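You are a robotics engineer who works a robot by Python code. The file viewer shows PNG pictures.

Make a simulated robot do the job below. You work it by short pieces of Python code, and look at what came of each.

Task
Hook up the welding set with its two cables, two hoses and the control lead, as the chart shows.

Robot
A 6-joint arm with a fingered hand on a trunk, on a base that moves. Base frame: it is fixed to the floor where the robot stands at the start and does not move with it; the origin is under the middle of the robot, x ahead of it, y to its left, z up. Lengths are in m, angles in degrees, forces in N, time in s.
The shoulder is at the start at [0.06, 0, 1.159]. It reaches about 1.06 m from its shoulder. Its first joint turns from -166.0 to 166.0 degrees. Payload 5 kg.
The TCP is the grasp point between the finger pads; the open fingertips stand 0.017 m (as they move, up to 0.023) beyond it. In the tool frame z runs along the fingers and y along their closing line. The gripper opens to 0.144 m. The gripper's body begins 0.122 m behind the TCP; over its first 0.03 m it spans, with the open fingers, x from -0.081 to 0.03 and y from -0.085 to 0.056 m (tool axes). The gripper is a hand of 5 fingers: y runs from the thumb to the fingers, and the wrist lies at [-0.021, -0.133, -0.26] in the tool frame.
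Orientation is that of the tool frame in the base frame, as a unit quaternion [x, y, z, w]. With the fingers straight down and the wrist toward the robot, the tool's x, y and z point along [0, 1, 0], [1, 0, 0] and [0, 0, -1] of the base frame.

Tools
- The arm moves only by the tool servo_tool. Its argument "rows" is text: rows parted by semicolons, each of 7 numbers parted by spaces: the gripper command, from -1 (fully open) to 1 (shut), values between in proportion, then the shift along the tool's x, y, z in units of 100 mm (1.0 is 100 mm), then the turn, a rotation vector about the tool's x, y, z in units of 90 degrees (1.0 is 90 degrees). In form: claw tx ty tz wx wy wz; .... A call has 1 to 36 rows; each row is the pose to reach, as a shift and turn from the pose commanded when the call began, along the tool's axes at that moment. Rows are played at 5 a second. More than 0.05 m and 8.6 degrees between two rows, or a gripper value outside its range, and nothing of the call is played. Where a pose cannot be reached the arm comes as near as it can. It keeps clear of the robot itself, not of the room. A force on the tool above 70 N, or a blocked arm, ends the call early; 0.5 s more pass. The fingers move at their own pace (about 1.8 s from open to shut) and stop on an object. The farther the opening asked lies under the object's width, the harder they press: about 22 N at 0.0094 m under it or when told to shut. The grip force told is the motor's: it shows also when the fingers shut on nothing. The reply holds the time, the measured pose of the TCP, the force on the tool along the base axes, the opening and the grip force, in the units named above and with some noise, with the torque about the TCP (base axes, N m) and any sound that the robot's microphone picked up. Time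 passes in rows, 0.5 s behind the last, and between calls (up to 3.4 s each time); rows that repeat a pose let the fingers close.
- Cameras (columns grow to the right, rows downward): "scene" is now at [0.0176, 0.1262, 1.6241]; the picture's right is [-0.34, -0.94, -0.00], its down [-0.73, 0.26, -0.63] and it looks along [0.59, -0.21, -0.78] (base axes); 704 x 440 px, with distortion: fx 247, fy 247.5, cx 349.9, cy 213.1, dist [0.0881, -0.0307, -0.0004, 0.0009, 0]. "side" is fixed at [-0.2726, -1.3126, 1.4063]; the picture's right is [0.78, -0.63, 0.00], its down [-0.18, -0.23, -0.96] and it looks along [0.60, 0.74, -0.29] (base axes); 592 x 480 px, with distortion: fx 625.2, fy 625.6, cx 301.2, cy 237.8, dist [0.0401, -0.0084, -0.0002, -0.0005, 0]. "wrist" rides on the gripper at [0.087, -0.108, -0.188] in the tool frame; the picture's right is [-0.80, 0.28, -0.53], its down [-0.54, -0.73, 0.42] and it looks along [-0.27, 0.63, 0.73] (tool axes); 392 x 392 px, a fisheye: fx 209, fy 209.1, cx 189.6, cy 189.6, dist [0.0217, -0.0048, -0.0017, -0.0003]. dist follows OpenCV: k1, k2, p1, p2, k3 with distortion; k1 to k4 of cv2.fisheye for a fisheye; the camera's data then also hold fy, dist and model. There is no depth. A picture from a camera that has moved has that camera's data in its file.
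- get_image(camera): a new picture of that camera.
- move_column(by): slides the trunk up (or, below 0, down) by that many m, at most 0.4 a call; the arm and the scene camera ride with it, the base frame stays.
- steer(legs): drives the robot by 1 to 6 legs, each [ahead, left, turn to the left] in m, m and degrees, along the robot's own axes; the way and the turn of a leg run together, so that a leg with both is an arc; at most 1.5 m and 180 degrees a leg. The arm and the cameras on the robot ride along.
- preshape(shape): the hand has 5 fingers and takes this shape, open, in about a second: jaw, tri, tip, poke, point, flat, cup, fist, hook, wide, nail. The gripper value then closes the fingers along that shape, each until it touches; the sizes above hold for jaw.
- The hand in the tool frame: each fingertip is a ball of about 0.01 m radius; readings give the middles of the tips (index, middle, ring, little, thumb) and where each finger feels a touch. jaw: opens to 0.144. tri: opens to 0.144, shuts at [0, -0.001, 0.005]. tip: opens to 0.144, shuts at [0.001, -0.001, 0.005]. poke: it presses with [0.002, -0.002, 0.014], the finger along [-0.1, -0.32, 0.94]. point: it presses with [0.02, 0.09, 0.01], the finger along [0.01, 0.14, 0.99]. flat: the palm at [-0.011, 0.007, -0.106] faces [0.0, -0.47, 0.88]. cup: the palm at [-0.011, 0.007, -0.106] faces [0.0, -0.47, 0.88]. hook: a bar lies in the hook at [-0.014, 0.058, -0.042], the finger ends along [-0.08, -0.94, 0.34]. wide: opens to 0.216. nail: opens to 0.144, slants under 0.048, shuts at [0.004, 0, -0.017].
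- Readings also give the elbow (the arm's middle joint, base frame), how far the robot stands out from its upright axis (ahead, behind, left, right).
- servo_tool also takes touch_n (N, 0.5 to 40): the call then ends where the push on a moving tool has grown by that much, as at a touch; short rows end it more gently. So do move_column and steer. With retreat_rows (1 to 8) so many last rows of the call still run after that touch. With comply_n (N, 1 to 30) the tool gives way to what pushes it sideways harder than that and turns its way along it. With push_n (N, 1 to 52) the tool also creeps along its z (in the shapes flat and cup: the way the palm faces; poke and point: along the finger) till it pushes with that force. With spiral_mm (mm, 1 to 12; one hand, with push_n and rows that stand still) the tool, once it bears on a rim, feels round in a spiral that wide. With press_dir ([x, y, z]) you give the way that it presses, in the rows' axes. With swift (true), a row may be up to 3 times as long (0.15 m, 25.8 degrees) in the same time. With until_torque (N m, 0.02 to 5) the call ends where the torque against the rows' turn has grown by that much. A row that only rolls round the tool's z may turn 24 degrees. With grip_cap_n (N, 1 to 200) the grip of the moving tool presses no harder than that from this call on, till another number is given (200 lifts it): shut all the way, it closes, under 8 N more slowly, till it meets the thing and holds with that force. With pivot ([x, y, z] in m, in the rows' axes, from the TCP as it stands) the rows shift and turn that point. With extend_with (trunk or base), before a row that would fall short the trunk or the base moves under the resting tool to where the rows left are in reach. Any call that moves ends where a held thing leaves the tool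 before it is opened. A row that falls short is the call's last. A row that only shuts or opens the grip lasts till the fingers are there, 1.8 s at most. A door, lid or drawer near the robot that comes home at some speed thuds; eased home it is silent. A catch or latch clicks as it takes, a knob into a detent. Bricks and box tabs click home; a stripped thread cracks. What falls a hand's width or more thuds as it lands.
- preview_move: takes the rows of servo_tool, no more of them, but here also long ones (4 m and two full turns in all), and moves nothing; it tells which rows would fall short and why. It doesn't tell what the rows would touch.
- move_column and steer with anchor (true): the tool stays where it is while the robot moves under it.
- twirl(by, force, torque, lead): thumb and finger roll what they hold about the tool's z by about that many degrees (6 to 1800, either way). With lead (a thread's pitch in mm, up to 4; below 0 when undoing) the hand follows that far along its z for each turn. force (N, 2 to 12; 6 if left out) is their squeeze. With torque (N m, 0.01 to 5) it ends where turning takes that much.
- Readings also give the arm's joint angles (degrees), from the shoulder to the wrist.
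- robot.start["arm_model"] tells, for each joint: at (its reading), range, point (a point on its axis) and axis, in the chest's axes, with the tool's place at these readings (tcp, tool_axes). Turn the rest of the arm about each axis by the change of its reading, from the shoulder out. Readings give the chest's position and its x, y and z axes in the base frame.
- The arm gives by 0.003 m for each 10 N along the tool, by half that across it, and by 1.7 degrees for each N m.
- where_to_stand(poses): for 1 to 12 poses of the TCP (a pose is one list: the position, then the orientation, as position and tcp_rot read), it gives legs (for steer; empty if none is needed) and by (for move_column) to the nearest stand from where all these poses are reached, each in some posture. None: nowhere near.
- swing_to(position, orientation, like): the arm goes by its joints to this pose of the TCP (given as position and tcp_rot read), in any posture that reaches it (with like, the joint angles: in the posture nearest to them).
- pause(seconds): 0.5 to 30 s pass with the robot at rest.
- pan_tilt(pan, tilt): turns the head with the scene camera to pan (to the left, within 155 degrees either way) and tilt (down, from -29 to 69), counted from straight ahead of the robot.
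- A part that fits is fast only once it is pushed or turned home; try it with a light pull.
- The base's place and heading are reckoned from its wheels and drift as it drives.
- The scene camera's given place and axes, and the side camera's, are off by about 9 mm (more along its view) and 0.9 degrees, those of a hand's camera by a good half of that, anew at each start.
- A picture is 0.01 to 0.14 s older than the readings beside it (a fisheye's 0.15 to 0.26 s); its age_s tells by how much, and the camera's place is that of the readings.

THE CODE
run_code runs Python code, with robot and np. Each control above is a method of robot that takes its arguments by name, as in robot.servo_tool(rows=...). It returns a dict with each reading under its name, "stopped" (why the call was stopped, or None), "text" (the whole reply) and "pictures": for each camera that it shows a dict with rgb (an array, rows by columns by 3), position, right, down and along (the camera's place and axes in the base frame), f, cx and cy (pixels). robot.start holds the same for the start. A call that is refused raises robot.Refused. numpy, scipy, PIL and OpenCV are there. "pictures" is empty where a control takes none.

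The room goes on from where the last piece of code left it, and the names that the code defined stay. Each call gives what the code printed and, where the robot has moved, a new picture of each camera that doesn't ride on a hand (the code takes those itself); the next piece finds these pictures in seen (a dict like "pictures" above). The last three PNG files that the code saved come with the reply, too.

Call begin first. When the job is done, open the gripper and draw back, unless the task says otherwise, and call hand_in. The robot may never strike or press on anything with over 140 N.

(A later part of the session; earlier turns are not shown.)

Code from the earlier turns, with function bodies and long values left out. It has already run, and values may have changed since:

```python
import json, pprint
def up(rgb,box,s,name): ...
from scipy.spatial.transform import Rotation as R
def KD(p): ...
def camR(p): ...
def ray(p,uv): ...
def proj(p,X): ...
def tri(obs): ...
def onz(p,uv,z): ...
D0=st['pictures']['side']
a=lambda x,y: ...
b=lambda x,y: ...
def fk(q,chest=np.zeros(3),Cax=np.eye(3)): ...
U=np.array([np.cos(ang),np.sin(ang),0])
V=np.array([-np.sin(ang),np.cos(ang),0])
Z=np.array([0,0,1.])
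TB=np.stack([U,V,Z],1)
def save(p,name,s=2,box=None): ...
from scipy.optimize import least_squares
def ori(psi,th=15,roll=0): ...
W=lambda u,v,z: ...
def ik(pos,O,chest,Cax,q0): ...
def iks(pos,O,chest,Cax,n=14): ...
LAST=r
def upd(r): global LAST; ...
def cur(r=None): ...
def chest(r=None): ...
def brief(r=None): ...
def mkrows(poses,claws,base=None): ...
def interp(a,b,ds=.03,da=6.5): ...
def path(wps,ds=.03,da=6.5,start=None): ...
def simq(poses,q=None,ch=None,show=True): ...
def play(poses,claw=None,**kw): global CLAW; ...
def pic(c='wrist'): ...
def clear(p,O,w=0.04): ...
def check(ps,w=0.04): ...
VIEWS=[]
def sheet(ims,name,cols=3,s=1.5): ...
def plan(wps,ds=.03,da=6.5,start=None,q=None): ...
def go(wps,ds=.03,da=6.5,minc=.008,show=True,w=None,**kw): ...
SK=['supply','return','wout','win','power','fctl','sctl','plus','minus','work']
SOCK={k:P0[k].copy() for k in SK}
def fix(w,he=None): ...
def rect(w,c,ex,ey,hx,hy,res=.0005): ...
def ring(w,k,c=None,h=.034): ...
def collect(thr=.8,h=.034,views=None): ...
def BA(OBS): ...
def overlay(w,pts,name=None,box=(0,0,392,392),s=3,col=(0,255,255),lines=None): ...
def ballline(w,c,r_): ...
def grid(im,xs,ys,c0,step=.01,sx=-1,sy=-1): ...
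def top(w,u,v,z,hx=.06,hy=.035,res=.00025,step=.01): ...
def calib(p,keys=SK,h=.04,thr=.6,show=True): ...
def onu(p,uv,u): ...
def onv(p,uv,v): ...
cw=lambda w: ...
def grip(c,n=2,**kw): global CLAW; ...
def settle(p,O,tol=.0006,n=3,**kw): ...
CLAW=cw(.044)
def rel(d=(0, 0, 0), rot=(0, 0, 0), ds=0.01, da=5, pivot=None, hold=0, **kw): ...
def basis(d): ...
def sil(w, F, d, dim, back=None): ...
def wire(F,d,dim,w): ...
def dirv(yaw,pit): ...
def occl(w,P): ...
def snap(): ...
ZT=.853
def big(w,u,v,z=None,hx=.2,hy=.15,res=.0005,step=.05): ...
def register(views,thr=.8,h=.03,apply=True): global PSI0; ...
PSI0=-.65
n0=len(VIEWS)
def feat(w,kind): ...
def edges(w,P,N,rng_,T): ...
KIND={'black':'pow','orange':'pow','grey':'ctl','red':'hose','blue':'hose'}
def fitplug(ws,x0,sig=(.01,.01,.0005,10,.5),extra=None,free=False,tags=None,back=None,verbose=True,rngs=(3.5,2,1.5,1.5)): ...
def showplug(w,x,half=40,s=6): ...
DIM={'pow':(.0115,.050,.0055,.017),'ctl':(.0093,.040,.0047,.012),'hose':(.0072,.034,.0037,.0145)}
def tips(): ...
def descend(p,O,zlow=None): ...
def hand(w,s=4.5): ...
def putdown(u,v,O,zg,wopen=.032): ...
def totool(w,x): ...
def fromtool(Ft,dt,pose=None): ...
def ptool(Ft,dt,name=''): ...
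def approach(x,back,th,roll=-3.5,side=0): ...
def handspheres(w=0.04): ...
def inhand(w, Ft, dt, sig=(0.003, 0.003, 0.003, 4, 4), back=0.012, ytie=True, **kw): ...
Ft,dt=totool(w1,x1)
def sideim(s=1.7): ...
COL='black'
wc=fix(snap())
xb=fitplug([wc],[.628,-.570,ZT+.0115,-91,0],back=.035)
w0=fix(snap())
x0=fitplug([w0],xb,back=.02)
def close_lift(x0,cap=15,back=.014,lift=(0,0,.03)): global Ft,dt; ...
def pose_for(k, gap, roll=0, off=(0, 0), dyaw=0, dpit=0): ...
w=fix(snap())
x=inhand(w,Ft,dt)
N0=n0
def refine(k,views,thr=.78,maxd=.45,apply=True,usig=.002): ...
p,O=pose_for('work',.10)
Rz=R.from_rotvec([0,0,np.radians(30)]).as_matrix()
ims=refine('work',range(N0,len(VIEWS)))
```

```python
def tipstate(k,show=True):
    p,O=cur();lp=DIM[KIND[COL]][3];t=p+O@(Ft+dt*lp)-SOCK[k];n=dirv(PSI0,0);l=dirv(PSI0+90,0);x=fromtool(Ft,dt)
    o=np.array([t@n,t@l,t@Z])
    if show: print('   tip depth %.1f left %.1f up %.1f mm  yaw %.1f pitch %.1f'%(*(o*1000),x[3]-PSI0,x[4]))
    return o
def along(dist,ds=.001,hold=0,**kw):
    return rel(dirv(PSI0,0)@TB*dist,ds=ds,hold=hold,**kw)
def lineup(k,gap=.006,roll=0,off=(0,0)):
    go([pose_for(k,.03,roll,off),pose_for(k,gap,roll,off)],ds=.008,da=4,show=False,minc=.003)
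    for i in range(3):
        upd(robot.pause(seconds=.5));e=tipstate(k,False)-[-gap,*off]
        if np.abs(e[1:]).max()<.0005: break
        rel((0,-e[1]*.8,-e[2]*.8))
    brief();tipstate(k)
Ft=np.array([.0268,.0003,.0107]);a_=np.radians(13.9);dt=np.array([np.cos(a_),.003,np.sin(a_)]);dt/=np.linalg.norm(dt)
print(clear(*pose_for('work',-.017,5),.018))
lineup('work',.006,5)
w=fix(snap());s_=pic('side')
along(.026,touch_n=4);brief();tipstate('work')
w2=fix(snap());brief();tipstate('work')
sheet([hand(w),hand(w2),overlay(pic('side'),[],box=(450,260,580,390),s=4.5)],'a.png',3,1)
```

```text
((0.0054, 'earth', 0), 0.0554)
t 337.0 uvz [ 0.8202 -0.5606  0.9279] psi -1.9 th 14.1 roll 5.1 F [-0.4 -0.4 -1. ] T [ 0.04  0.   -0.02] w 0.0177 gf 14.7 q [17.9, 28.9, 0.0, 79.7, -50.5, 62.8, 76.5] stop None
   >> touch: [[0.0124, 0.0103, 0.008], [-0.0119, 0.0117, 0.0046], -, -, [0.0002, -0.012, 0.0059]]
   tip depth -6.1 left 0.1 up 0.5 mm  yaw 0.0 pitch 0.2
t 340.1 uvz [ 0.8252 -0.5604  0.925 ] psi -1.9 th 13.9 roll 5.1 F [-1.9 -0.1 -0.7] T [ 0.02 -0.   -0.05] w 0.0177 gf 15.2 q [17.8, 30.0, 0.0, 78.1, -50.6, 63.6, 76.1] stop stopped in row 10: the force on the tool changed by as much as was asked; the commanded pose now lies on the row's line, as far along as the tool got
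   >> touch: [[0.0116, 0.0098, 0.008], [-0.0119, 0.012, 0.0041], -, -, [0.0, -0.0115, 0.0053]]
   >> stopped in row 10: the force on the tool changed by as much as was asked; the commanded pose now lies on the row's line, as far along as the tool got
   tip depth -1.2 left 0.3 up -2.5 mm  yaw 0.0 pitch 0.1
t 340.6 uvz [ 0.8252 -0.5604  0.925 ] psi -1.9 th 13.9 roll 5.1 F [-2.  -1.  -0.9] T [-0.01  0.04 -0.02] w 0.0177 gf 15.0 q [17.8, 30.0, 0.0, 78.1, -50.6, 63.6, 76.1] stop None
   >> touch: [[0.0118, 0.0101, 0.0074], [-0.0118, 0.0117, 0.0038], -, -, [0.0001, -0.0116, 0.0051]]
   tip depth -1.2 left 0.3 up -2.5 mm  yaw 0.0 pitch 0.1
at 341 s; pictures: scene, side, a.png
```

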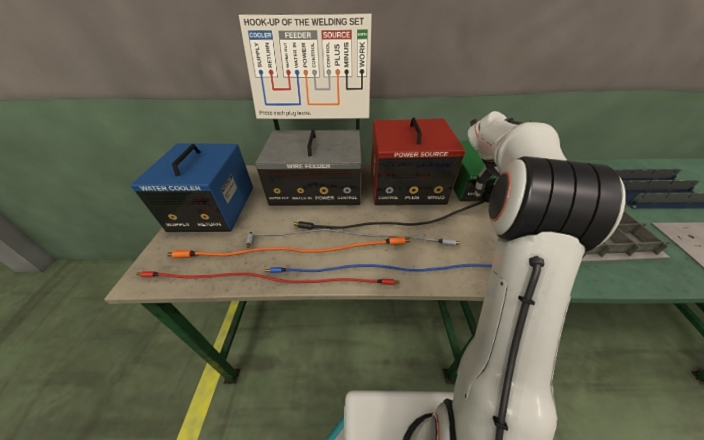

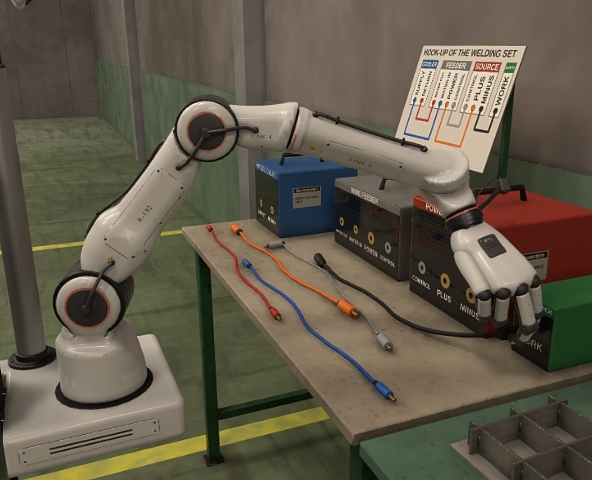

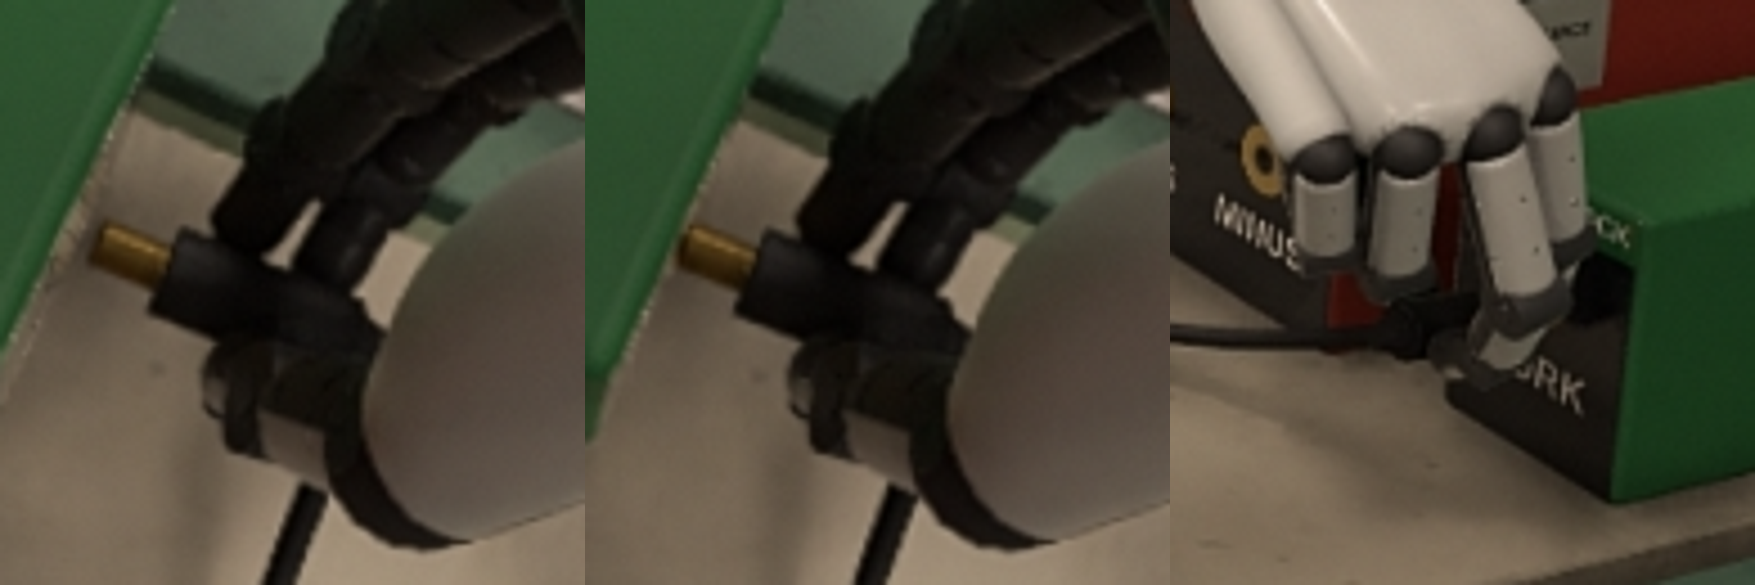

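```python
rel((-.0005,0,.0025),ds=.001,hold=1);brief();tipstate('work')
def push(n,spiral=None,rows=3,**kw):
    p,O=cur();pd=O.T@dirv(PSI0,0)
    a=dict(rows=';'.join(['%.3f 0 0 0 0 0 0'%CLAW]*rows),push_n=n,press_dir=[float(v) for v in pd],**kw)
    if spiral: a['spiral_mm']=spiral
    r=upd(robot.servo_tool(**a));brief();return r
r=push(8,4);tipstate('work')
w2=fix(snap());brief();tipstate('work')
sheet([hand(w2),overlay(pic('side'),[],box=(450,260,580,390),s=4.5)],'a.png',3,1)
```

```text
t 341.5 uvz [ 0.8245 -0.5611  0.9297] psi -1.7 th 14.0 roll 5.1 F [-0.7  0.2 -1.2] T [-0.04 -0.    0.01] w 0.0177 gf 15.1 q [17.8, 29.9, 0.0, 77.8, -50.5, 64.0, 75.5] stop None
   >> touch: [[0.0117, 0.0095, 0.007], [-0.0122, 0.012, 0.0035], -, -, [0.0001, -0.0115, 0.0048]]
   tip depth -1.8 left -0.3 up 2.2 mm  yaw 0.1 pitch 0.1
t 358.5 uvz [ 0.8273 -0.5601  0.9325] psi -2.1 th 13.2 roll 5.3 F [-3.9 -0.3 -0.5] T [0.02 0.07 0.  ] w 0.018 gf 14.8 q [17.5, 30.6, 0.0, 76.1, -50.8, 65.9, 74.4] stop None
   >> touch: [[0.0109, 0.0096, 0.0089], [-0.0133, 0.0106, 0.0051], -, -, [-0.0007, -0.0118, 0.0046]]
   >> the tool went since the first touch: [0.0023, 0.0017, 0.0034]
   tip depth 0.9 left 0.5 up 4.4 mm  yaw -0.2 pitch -0.6
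t 359.0 uvz [ 0.8273 -0.56    0.9324] psi -2.1 th 13.2 roll 5.3 F [-6.  -1.2 -0.1] T [-0.02  0.05 -0.05] w 0.018 gf 15.0 q [17.5, 30.6, 0.0, 76.1, -50.8, 65.9, 74.4] stop None
   >> touch: [[0.0109, 0.0094, 0.0097], [-0.0136, 0.0107, 0.0048], -, -, [-0.0024, -0.0125, 0.0054]]
   tip depth 0.9 left 0.7 up 4.3 mm  yaw -0.2 pitch -0.6
at 359 s; pictures: scene, side, a.png
```

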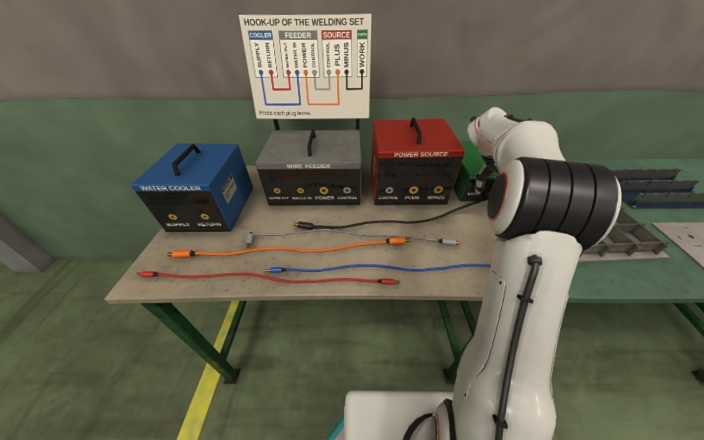

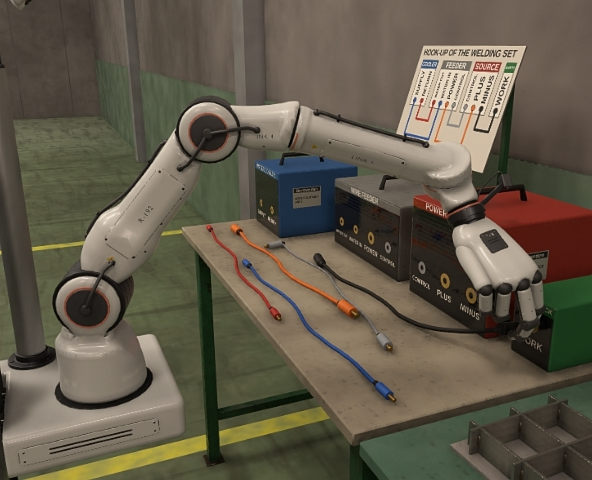

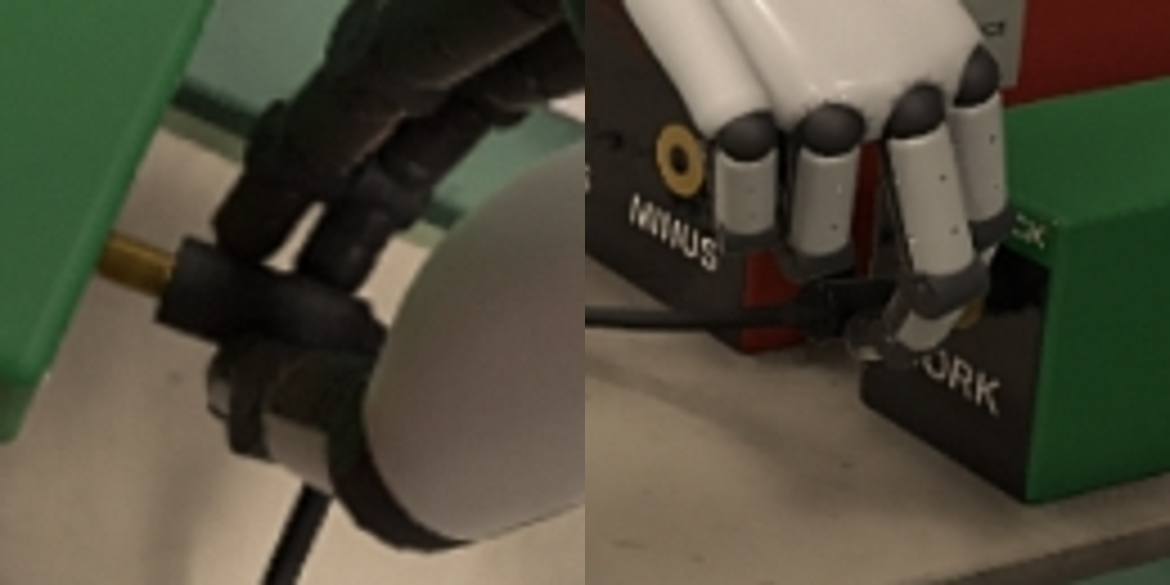

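```python
along(-.012,ds=.002);along(-.04,ds=.008);brief()
HS=calib(D0,keys=SK[2:],h=.045)
def both(Ft0,dt0,loose=1,show=True):
    w=fix(snap());s_=fix(pic('side'),HS);s_['tcp']=w['tcp']
    return w,s_
w=fix(snap());x=inhand(w,Ft,dt);ptool(*totool(w,x));ims=[showplug(w,x)]
go([(W(.74,-.52,.95),ori(-50,14,0))],ds=.015,da=4)
w,s_=both(Ft,dt);x=inhand(w,Ft,dt);ptool(*totool(w,x))
ims+=[showplug(w,x),showplug(s_,x,half=24,s=10),showplug(s_,fromtool(Ft,dt),half=24,s=10)]
uv=proj(s_,TB@x[:3]).astype(int);ims.append(overlay(s_,[],box=(uv[0]-28,uv[1]-24,uv[0]+20,uv[1]+24),s=10))
sheet(ims,'a.png',3,1)
```

```text
t 362.4 uvz [ 0.7766 -0.5581  0.9321] psi -2.0 th 13.5 roll 5.3 F [-0.5  0.7 -0.8] T [-0.02  0.    0.04] w 0.018 gf 14.6 q [19.0, 22.5, 0.0, 88.4, -50.4, 60.5, 77.5] stop None
   >> touch: [[0.0109, 0.01, 0.0095], [-0.0131, 0.0114, 0.0048], -, -, [-0.0013, -0.012, 0.0048]]
['wout', 'win', 'power', 'fctl', 'sctl', 'plus', 'minus', 'work'] [-0.1 -0.1  0.1 -0.   0.1  0.3  0.1  0.1 -0.1 -0.2 -0.  -0.1 -0.4 -0.3  0.2  0.3] [-0.0087 -0.0007 -0.0036 -0.0093  0.0091  0.0123]
   in hand  F mm [25.4 -1.6 13.5] yaw(y) -1.8 pitch(z) 18.4 axis at x=0 [ 0.  -0.8  5. ]
t 365.9 uvz [ 0.7424 -0.5198  0.9497] psi -50.3 th 14.1 roll 0.1 F [ 0.2 -0.7 -0.8] T [ 0.01 -0.03  0.05] w 0.018 gf 15.2 q [9.7, 34.1, 0.0, 69.9, -72.8, 112.8, 101.7] stop None
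   >> touch: [[0.0119, 0.0104, 0.0088], [-0.0133, 0.0115, 0.0053], -, -, [-0.0013, -0.0122, 0.0058]]
   in hand  F mm [23.5 -1.5 12.7] yaw(y) -1.9 pitch(z) 18.5 axis at x=0 [ 0.  -0.6  4.9]
at 366 s; pictures: scene, side, a.png
```

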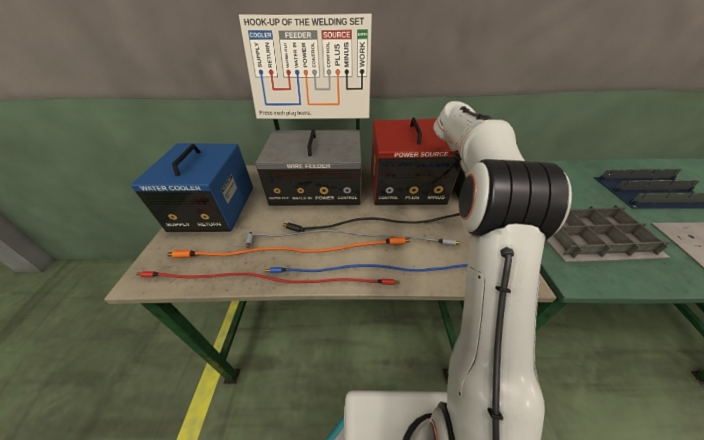

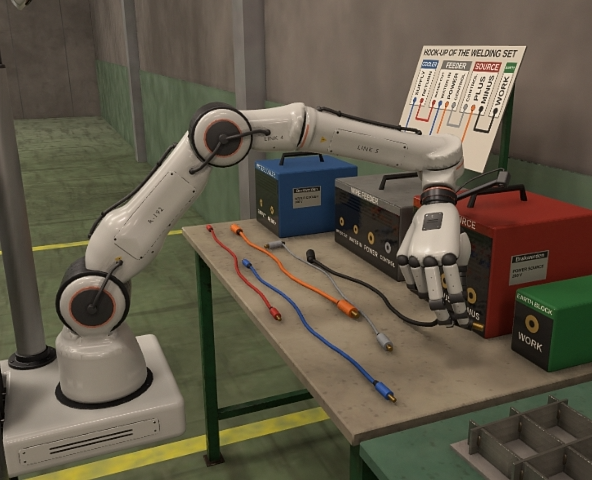

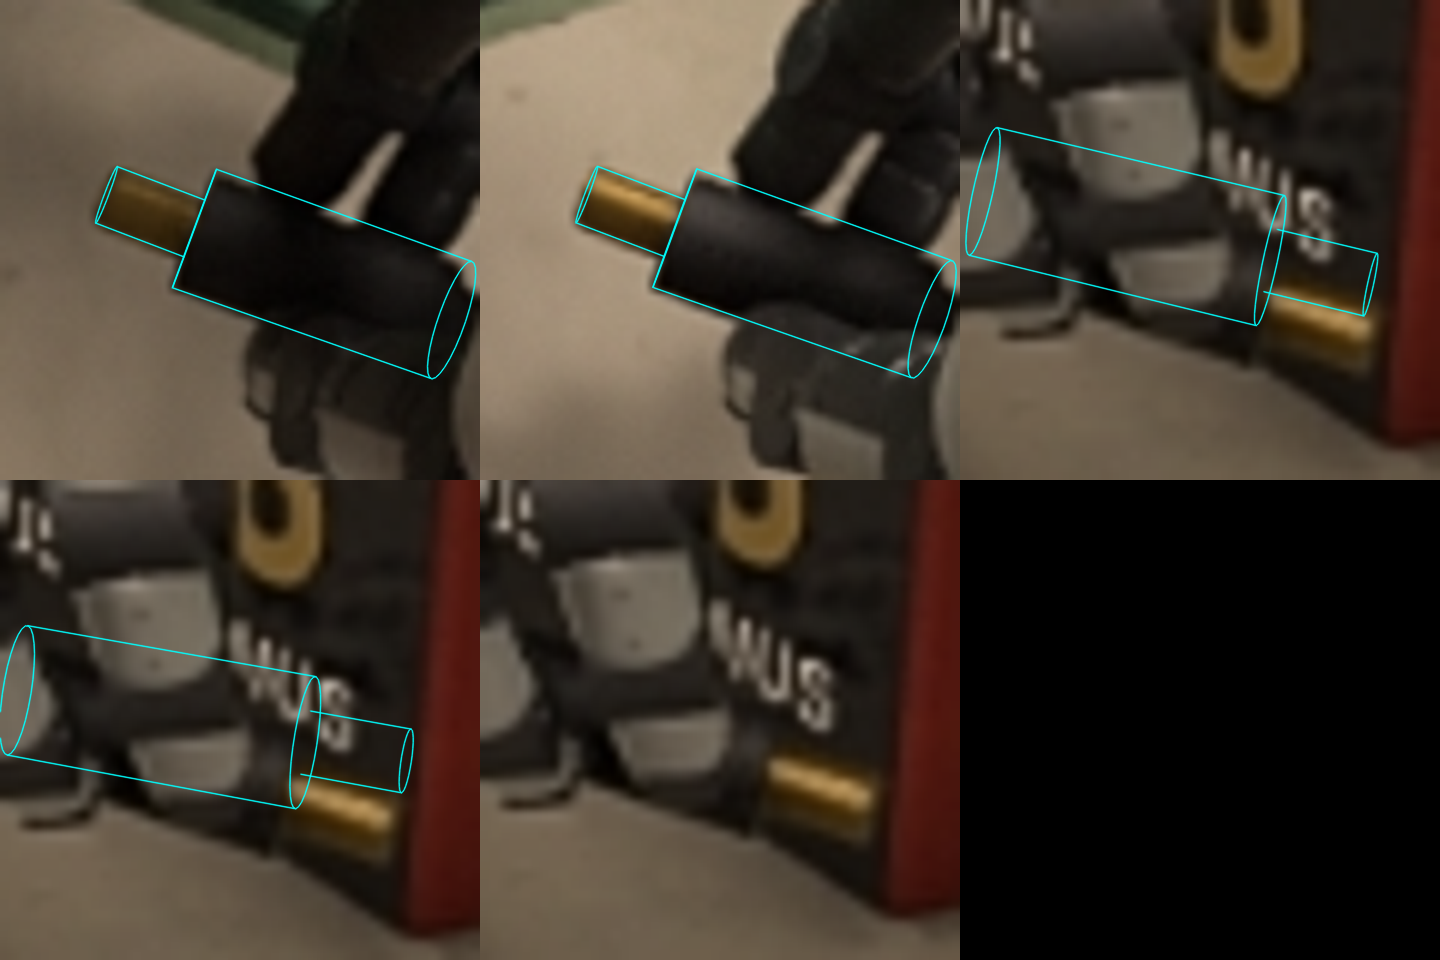

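```python
def sidetips(s_,half=35,s=9,plug=None):
    p,O=cur();tp=[p+O@np.array(t) for t in np.array(LAST['fingertips'])];uv=proj(s_,p).astype(int)
    L=[ballline(s_,t,.01) for t in tp]
    if plug is not None: L+=wire(TB@plug[:3],dirv(*plug[3:5]),DIM[KIND[COL]],s_)
    return overlay(s_,tp,box=(uv[0]-half,uv[1]-half,uv[0]+half,uv[1]+half),s=s,lines=L)
ims=[sidetips(s_)]
go([(W(.68,-.50,.93),ori(-65,14,0))],ds=.015,da=4)
w,s_=both(Ft,dt);x=inhand(w,Ft,dt);ptool(*totool(w,x));ims.append(sidetips(s_,plug=x));ims.append(overlay(s_,[],box=tuple(np.r_[proj(s_,cur()[0]).astype(int)-35,proj(s_,cur()[0]).astype(int)+35]),s=9))
sheet(ims,'a.png',3,1)
```

```text
t 367.8 uvz [ 0.6782 -0.5009  0.9303] psi -65.0 th 14.3 roll 0.0 F [-0.1 -1.6 -0.5] T [0.   0.02 0.02] w 0.018 gf 15.4 q [10.0, 30.0, 0.0, 79.2, -70.3, 117.6, 113.7] stop None
   >> touch: [[0.0111, 0.0102, 0.0091], [-0.0127, 0.0106, 0.0061], -, -, [-0.0009, -0.0128, 0.0045]]
   in hand  F mm [25.  -0.7 12.5] yaw(y) -1.5 pitch(z) 17.8 axis at x=0 [ 0.  -0.   4.4]
at 368 s; pictures: scene, side, a.png
```

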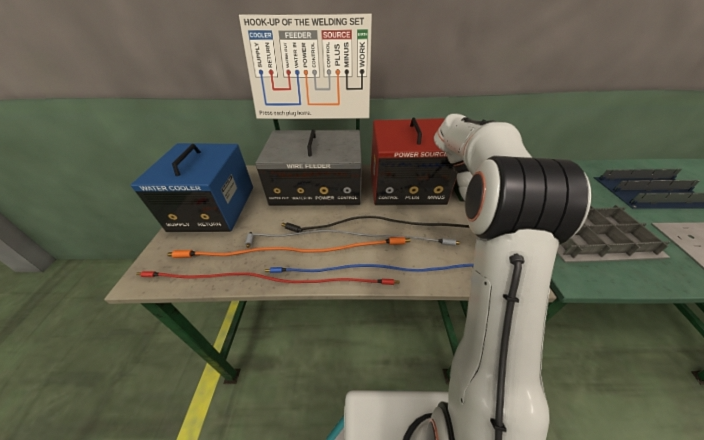

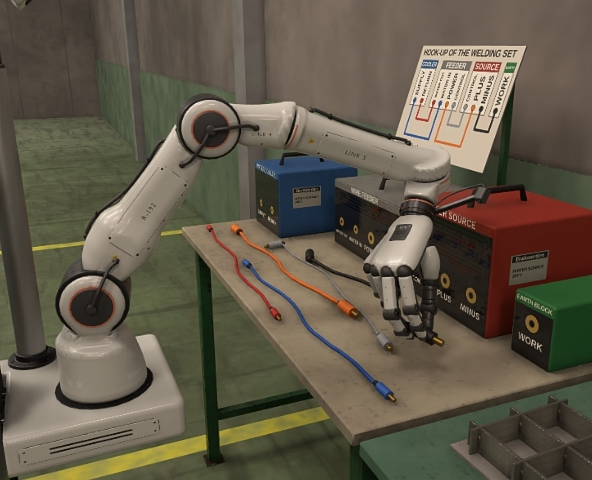

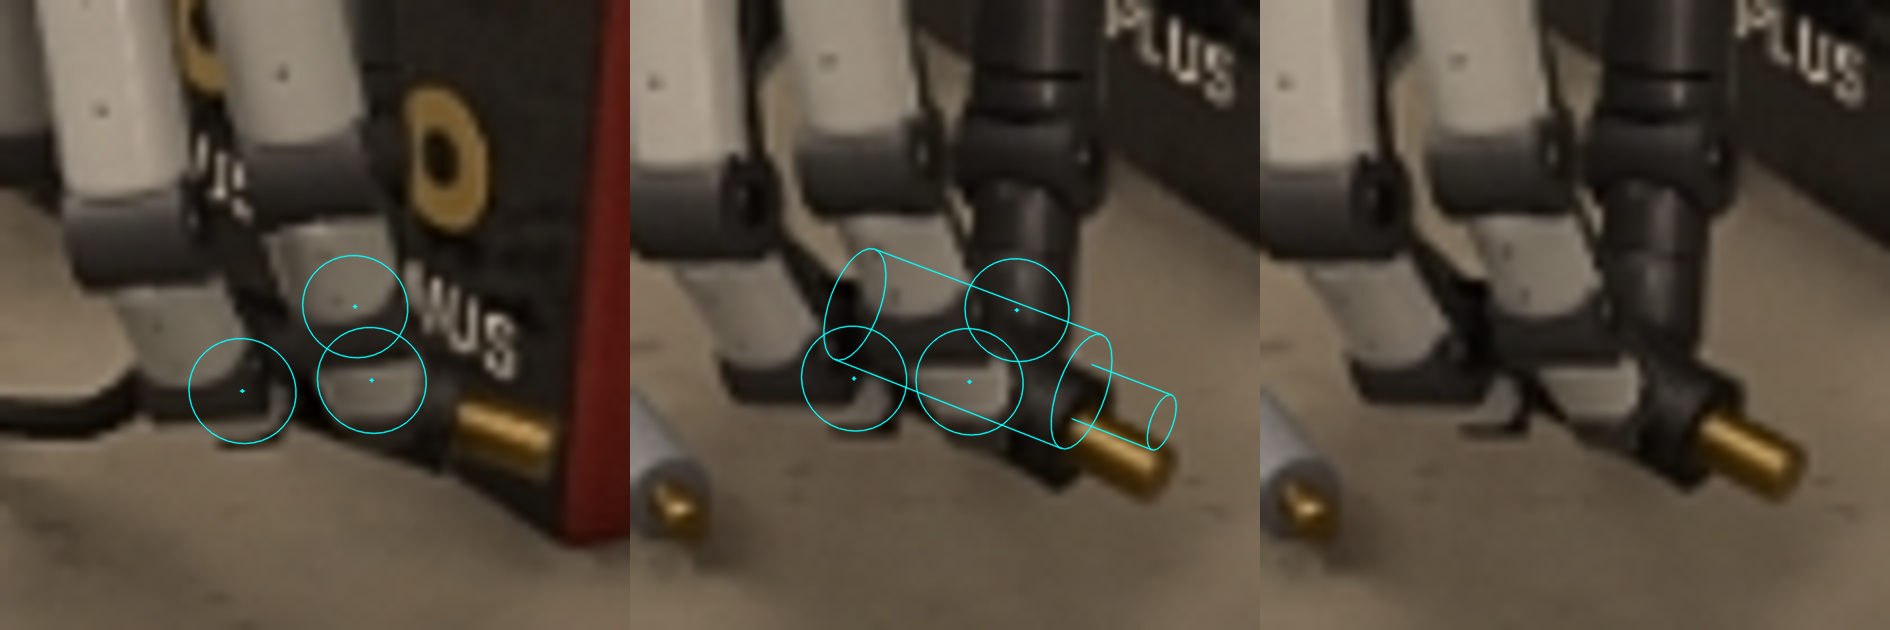

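```python
uv0=proj(s_,cur()[0]).astype(int)-35
tipS=uv0+np.array([524,476])/9-.5;faceS=uv0+np.array([445,428])/9-.5
tipW=proj(w,TB@x[:3]+dirv(*x[3:5])*.017);faceW=proj(w,TB@x[:3])
T_,e1=tri([(w,tipW),(s_,tipS)]);F_,e2=tri([(w,faceW),(s_,faceS)]);p,O=cur()
print(O.T@(T_-p)*1000,O.T@(F_-p)*1000,e1,e2)
d_=(T_-F_)/np.linalg.norm(T_-F_)@TB
x2=fitplug([w,s_],np.r_[F_@TB,-65,-12],sig=(.005,.005,.005,10,10),back=.012);ptool(*totool(w,x2))
sheet([showplug(w,x2),showplug(s_,x2,half=24,s=10)],'a.png',3,1)
```

```text
[39.4856  2.6887 26.874 ] [23.4179  1.928  18.7558] [0.0004837943557718474, 0.00048379435577163097] [0.00044415925758402606, 0.0004441592575841628]
plug black [  0.688   -0.527    0.9167 -66.1283  -7.7434] n [39, 39] cost 11.3 
   in hand  F mm [23.6  2.1 19.4] yaw(y) 1.0 pitch(z) 21.8 axis at x=0 [0.  1.7 9.9]
at 368 s; pictures: a.png
```

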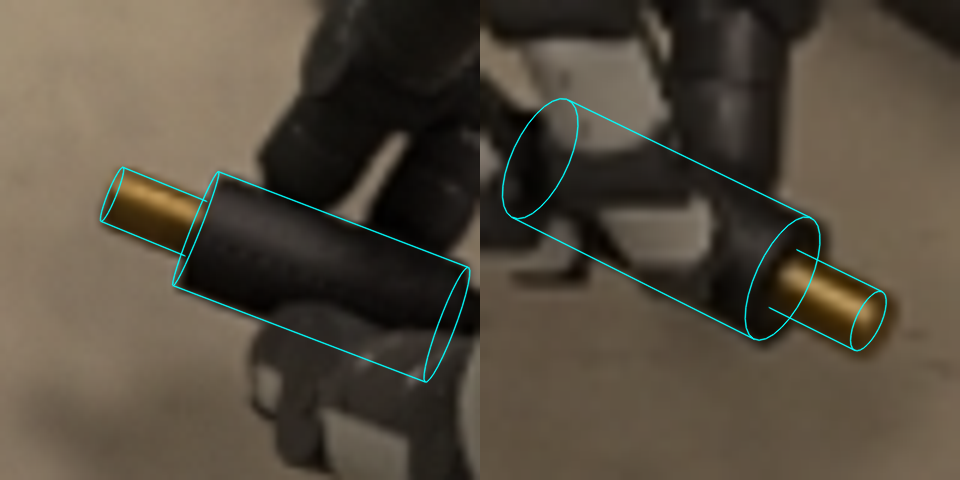

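```python
def sideobs(p,he,plugs):
    global COL
    keep=COL;w=fix(p,he);ob=[];ims=[]
    for col,x in plugs:
        COL=col;y=fitplug([w],x,sig=(.01,.01,.0002,1,.3),verbose=False,rngs=(3,3,2,1.5))
        L=DIM[KIND[col]][1]
        ob.append((TB@x[:3]-dirv(*x[3:5])*L*.3,proj(w,TB@y[:3]-dirv(*y[3:5])*L*.3)));ims.append(showplug(w,y,half=24,s=8))
        print(col,'side-minus-wrist px',np.round(ob[-1][1]-proj(w,ob[-1][0]),2))
    COL=keep;return ob,ims
COL='blue';xbl=fitplug([fix(VIEWS[n]) for n in (47,48,49)],[.577,-.57,ZT+.0072,-91,0],sig=(.01,.01,.001,10,.5))
COL='grey';xgr=fitplug([fix(VIEWS[n]) for n in (54,55,56)],[.66,-.424,ZT+.0093,-98,0],sig=(.01,.01,.001,10,.5))
ims=[showplug(fix(VIEWS[55]),xgr,s=4.8)]
COL='black'
sp=pic('side')
ob,im2=sideobs(sp,HS,[('blue',xbl),('grey',xgr)])
sheet(ims+im2,'a.png',3,1)
```

```text
plug blue [  0.5754  -0.5703   0.8585 -89.5938  -0.0058] n [44, 58, 58] cost 14.9 
plug grey [   0.6606   -0.4244    0.8628 -101.0055    0.0313] n [55, 41, 60] cost 33.4 
blue side-minus-wrist px [0.84 0.18]
grey side-minus-wrist px [-0.13  0.65]
at 368 s; pictures: a.png
```

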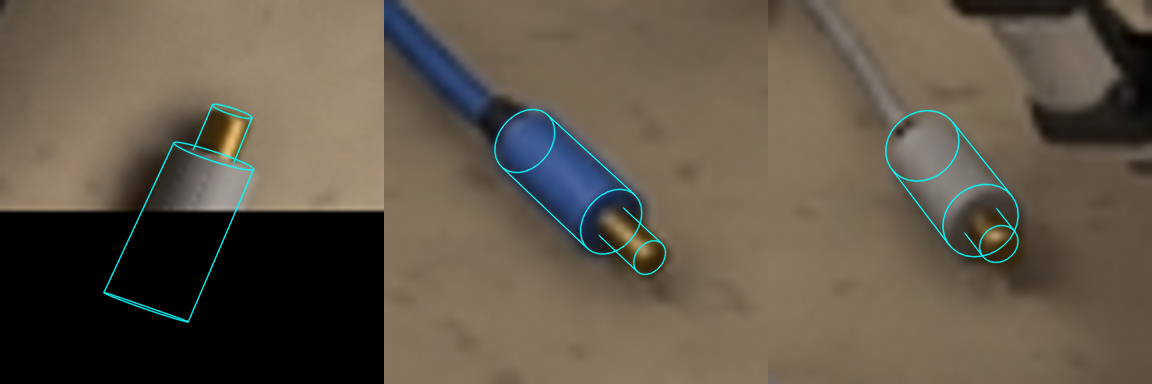

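```python
go([(W(.73,-.55,.92),ori(-25,20))],ds=.015,da=4)
putdown(.73,-.55,ori(-25,20),.8745,.036)
go([(W(.70,-.54,.93),ori(-25,4))]);wa=fix(snap())
COL='black';xb=fitplug([wa],[.755,-.562,ZT+.0115,-25,0],back=.035,rngs=(6,4,2,1.5))
sheet([big(wa,.72,-.5),showplug(wa,xb)],'a.png',2,1)
```

```text
t 371.0 uvz [ 0.7288 -0.5505  0.9207] psi -25.0 th 19.7 roll 0.2 F [-0.5  0.4 -0.8] T [-0.01 -0.05 -0.03] w 0.0165 gf 15.0 q [13.0, 20.0, 0.0, 96.7, -66.9, 73.1, 110.0] stop None
   >> touch: [[0.0104, 0.0097, 0.01], [-0.0125, 0.0111, 0.0066], -, -, [-0.0007, -0.0114, 0.0066]]
t 373.4 uvz [ 0.7322 -0.5477  0.875 ] psi -25.0 th 20.1 roll -0.2 F [-0.2 -0.1 -0.4] T [0.02 0.02 0.02] w 0.0155 gf 14.9 q [12.7, 23.0, 0.0, 99.4, -68.2, 68.6, 117.2] stop None
   >> touch: [[0.0112, 0.0092, 0.0087], [-0.0128, 0.0112, 0.0072], -, -, [-0.0022, -0.0119, 0.0054]]
t 377.8 uvz [ 0.7297 -0.5489  0.9647] psi -25.0 th 20.1 roll -0.2 F [-0.4 -0.   0. ] T [-0.03  0.    0.  ] w 0.0345 gf 0.1 q [12.8, 17.6, 0.0, 93.7, -67.0, 77.9, 104.8] stop None
t 378.9 uvz [ 0.7    -0.5406  0.9314] psi -24.9 th 3.5 roll 0.4 F [-0.  -0.2  0.5] T [-0.    0.01  0.02] w 0.0345 gf 0.1 q [14.3, 24.2, 0.0, 85.9, -65.1, 92.2, 85.1] stop None
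plug black [  0.757   -0.559    0.8645 -24.4983   0.0299] n [62] cost 6.5
at 379 s; pictures: scene, side, a.png
```

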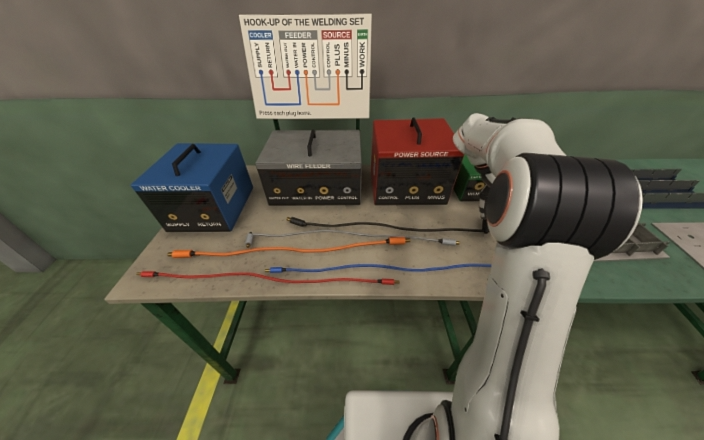

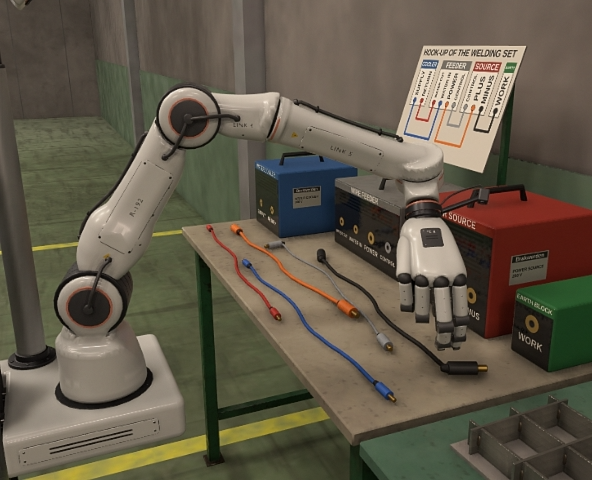

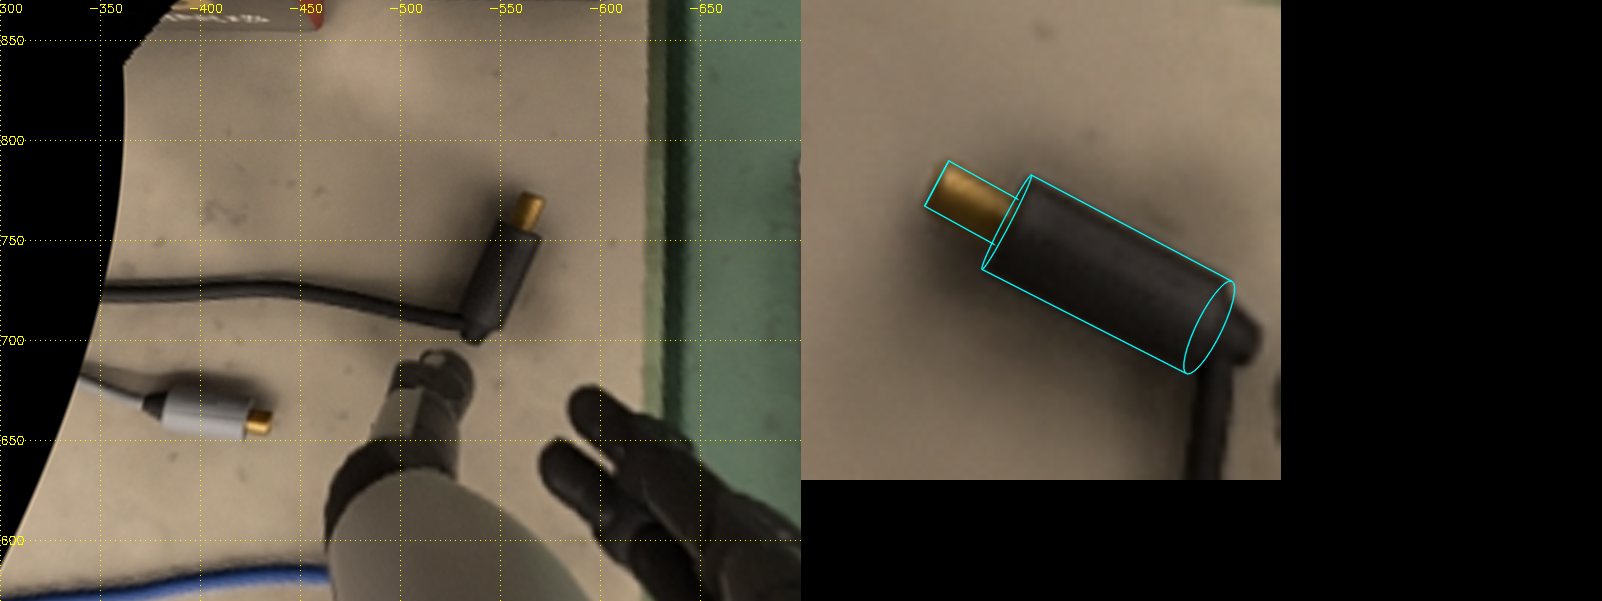

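```python
def contacts(n=6):
    C=[];Tp=[];Wd=[]
    for i in range(n):
        r=upd(robot.pause(seconds=.5));t=r.get('touch');Wd.append(r['grip_width'])
        if isinstance(t,str): t=json.loads(t.replace('-,','null,').replace('-]','null]'))
        C.append([[np.nan]*3 if (t is None or t[j] is None or isinstance(t[j],str)) else t[j] for j in (0,1,4)]);Tp.append(np.array(r['fingertips'])[[0,1,4]])
    import warnings
    with warnings.catch_warnings():
        warnings.simplefilter('ignore');C=np.nanmean(np.array(C,float),0)*1000
    print('   contacts',np.round(C,1).tolist(),'tips',np.round(np.mean(Tp,0)*1000,1).tolist(),'w %.1f'%(np.mean(Wd)*1000));return C
def stereo(apply=True,show=True):
    global Ft,dt
    w,s_=both(Ft,dt);x=fitplug([w,s_],fromtool(Ft,dt),sig=(.005,.005,.005,6,6),back=.012,verbose=False,rngs=(4,3,2,1.5,1.5));F2,d2=totool(w,x);ptool(F2,d2,'stereo')
    print('   tip in tool',np.round((F2+d2*DIM[KIND[COL]][3])*1000,1))
    if apply: Ft,dt=F2,d2
    return [showplug(w,x),showplug(s_,x,half=24,s=10)]
O=approach(xb,.031,1,roll=0)
w0=fix(snap());x0=fitplug([w0],xb,back=.02);ptool(*totool(w0,x0))
ims=close_lift(x0)
contacts()
go([(W(.70,-.53,.92),ori(-55,1))],ds=.015,da=4)
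ims+=stereo();contacts()
sheet(ims,'a.png',4,1)
```

```text
NOT RUN 3.9025801859045496e-11 (0.0031, 'src', 17) 0.0295 1.9654013109387165 [ 14.  31.   0.  78. -66.  94.  81.] [ 14.  32.   0.  79. -65.  95.  83.]
Traceback (most recent call last):
  File "code52", line 18, in <module>
    O=approach(xb,.031,1,roll=0)
  File "code35", line 12, in approach
    go([(W(pg[0],pg[1],.925),O)],minc=.004,show=False);descend(pg,O);return O
                                                       ~~~~~~~^^^^^^
  File "code25", line 5, in descend
    go([(W(p[0],p[1],ZT+.045),O)],ds=.02,show=False,minc=.004);settle(W(p[0],p[1],ZT+.045),O,n=1)
    ~~^^^^^^^^^^^^^^^^^^^^^^^^^^^^^^^^^^^^^^^^^^^^^^^^^^^^^^^^
  File "code10", line 12, in go
    print('NOT RUN',e,b,t,stp,np.round(Q.min(0)),np.round(Q.max(0)));raise RuntimeError('path')
                                                                     ^^^^^^^^^^^^^^^^^^^^^^^^^^
RuntimeError: path
at 380 s; pictures: scene, side
```

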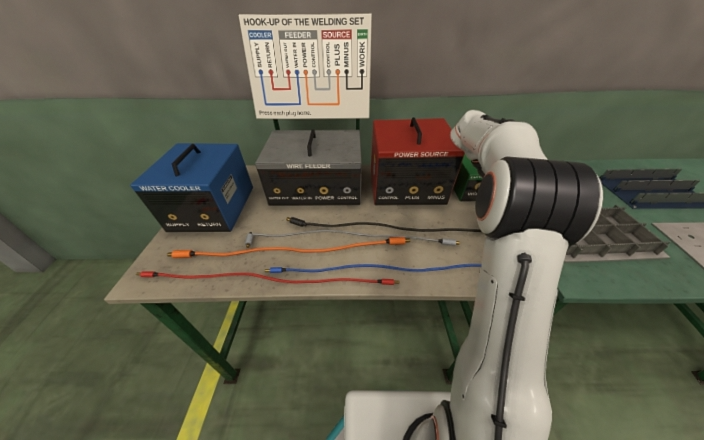

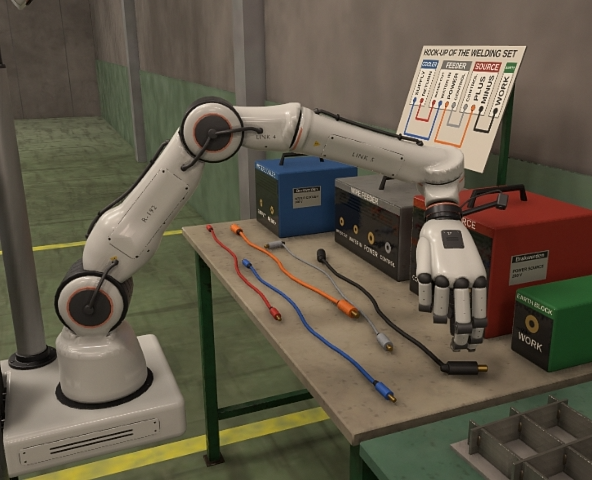

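```python
def approach(x,back,th,roll=0,side=0,dpsi=0):
    O=ori(x[3]+dpsi,th,roll);d=dirv(x[3],0)@TB
    pg=x[:3]-d*back+np.array([d[1],-d[0],0])*side
    c=clear(W(pg[0],pg[1],ZT+.016),O,LAST['grip_width']);print('clear',c)
    assert c[0][0]>.003
    go([(W(pg[0],pg[1],.925),O)],minc=.004,show=False);descend(pg,O);return O
O=approach(xb,.031,1,dpsi=-8)
w0=fix(snap());x0=fitplug([w0],xb,back=.02);ptool(*totool(w0,x0))
def close_lift(x0,cap=15,back=.014,lift=(0,0,.03)):
    global Ft,dt
    grip(1,3,grip_cap_n=cap);brief();tips()
    w1=fix(snap());F0,d0=totool(w1,x0);F0[1]=0;d0[1]=0;d0/=np.linalg.norm(d0);x0=fromtool(F0,d0,w1['tcp']);x0[2]=ZT+DIM[KIND[COL]][0];x0[4]=0
    x1=fitplug([w1],x0,back=back,sig=(.004,.004,.0005,5,.5));Ft,dt=totool(w1,x1);ptool(Ft,dt)
    rel(lift,ds=.006);brief();tips()
    w2=fix(snap());x2=inhand(w2,Ft,dt);ptool(*totool(w2,x2))
    return [showplug(w1,x1),showplug(w2,x2)]
ims=close_lift(x0,lift=(-.01,0,.03))
contacts()
go([(W(.69,-.55,.93),ori(-55,5))],ds=.015,da=4)
ims+=stereo();contacts()
sheet(ims,'a.png',4,1)
```

```text
clear ((0.0171, 'src', 17), 0.0005)
t 386.5 uvz [ 0.7274 -0.5449  0.8676] psi -33.0 th 1.1 roll 0.1 F [-0.4  0.1  0.1] T [-0.02 -0.01  0.  ] w 0.0349 gf 0.1 q [14.3, 36.8, 0.0, 75.7, -65.4, 97.9, 88.5] stop stopped in row 13: the force on the tool changed by as much as was asked; the commanded pose now lies on the row's line, as far along as the tool got
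   >> stopped in row 13: the force on the tool changed by as much as was asked; the commanded pose now lies on the row's line, as far along as the tool got
plug black [  0.7576  -0.5599   0.8644 -23.6525   0.0068] n [46] cost 6.4 
   in hand  F mm [33.5 -4.   3.8] yaw(y) -9.3 pitch(z) 1.1 axis at x=0 [0.  1.5 3.2]
t 388.5 uvz [ 0.7273 -0.545   0.8676] psi -33.0 th 1.1 roll 0.1 F [-0.1 -0.1 -0. ] T [-0.02  0.03  0.03] w 0.0207 gf 15.1 q [14.3, 36.8, 0.0, 75.7, -65.4, 97.9, 88.5] stop None
   >> touch: [[0.0114, 0.0094, 0.0053], [-0.0127, 0.013, 0.0049], -, -, [0.0019, -0.0121, 0.0041]]
   tips [[0.0135, 0.0179, 0.0055], [-0.0115, 0.0203, 0.0046], [0.0012, -0.021, 0.0036]]
plug black [  0.7576  -0.5611   0.8644 -34.2458  -0.003 ] n [32] cost 10.1 
   in hand  F mm [34.2 -2.9  3.6] yaw(y) 1.4 pitch(z) 1.1 axis at x=0 [ 0.  -3.7  3. ]
t 390.7 uvz [ 0.7168 -0.5447  0.8966] psi -32.9 th 1.0 roll 0.2 F [-0.2  0.7 -0.8] T [-0.    0.04  0.01] w 0.0208 gf 15.2 q [14.5, 33.6, 0.0, 76.5, -66.3, 100.2, 85.9] stop None
   >> touch: [[0.0123, 0.0103, 0.0052], [-0.0133, 0.013, 0.0053], -, -, [0.0011, -0.0125, 0.0042]]
   tips [[0.0135, 0.0179, 0.0055], [-0.0115, 0.0203, 0.0046], [0.0005, -0.0207, 0.0041]]
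   in hand  F mm [34.7 -3.4  4.5] yaw(y) -0.5 pitch(z) 3.6 axis at x=0 [ 0.  -3.1  2.3]
   contacts [[12.0, 10.2, 4.8], [-13.0, 12.9, 5.0], [1.1, -12.0, 4.3]] tips [[13.5, 17.9, 5.5], [-11.5, 20.3, 4.6], [0.5, -20.7, 4.1]] w 20.8
t 396.0 uvz [ 0.6913 -0.5513  0.9298] psi -54.8 th 5.2 roll -0.1 F [ 0.4 -0.4 -1.1] T [-0.01  0.02 -0.01] w 0.0208 gf 14.7 q [15.9, 34.6, 0.0, 70.7, -70.8, 117.5, 93.5] stop None
   >> touch: [[0.0123, 0.0104, 0.0048], [-0.0134, 0.0132, 0.0049], -, -, [0.0014, -0.0112, 0.0037]]
   in hand stereo F mm [33.9 -4.   6.4] yaw(y) -5.8 pitch(z) 0.4 axis at x=0 [ 0.  -0.6  6.1]
   tip in tool [50.8 -5.7  6.5]
   contacts [[10.8, 10.8, 6.0], [-13.0, 12.9, 4.8], [1.4, -11.6, 4.0]] tips [[11.6, 17.6, 6.6], [-11.5, 20.3, 4.6], [-0.2, -19.5, 3.5]] w 20.3
at 400 s; pictures: scene, side, a.png
```

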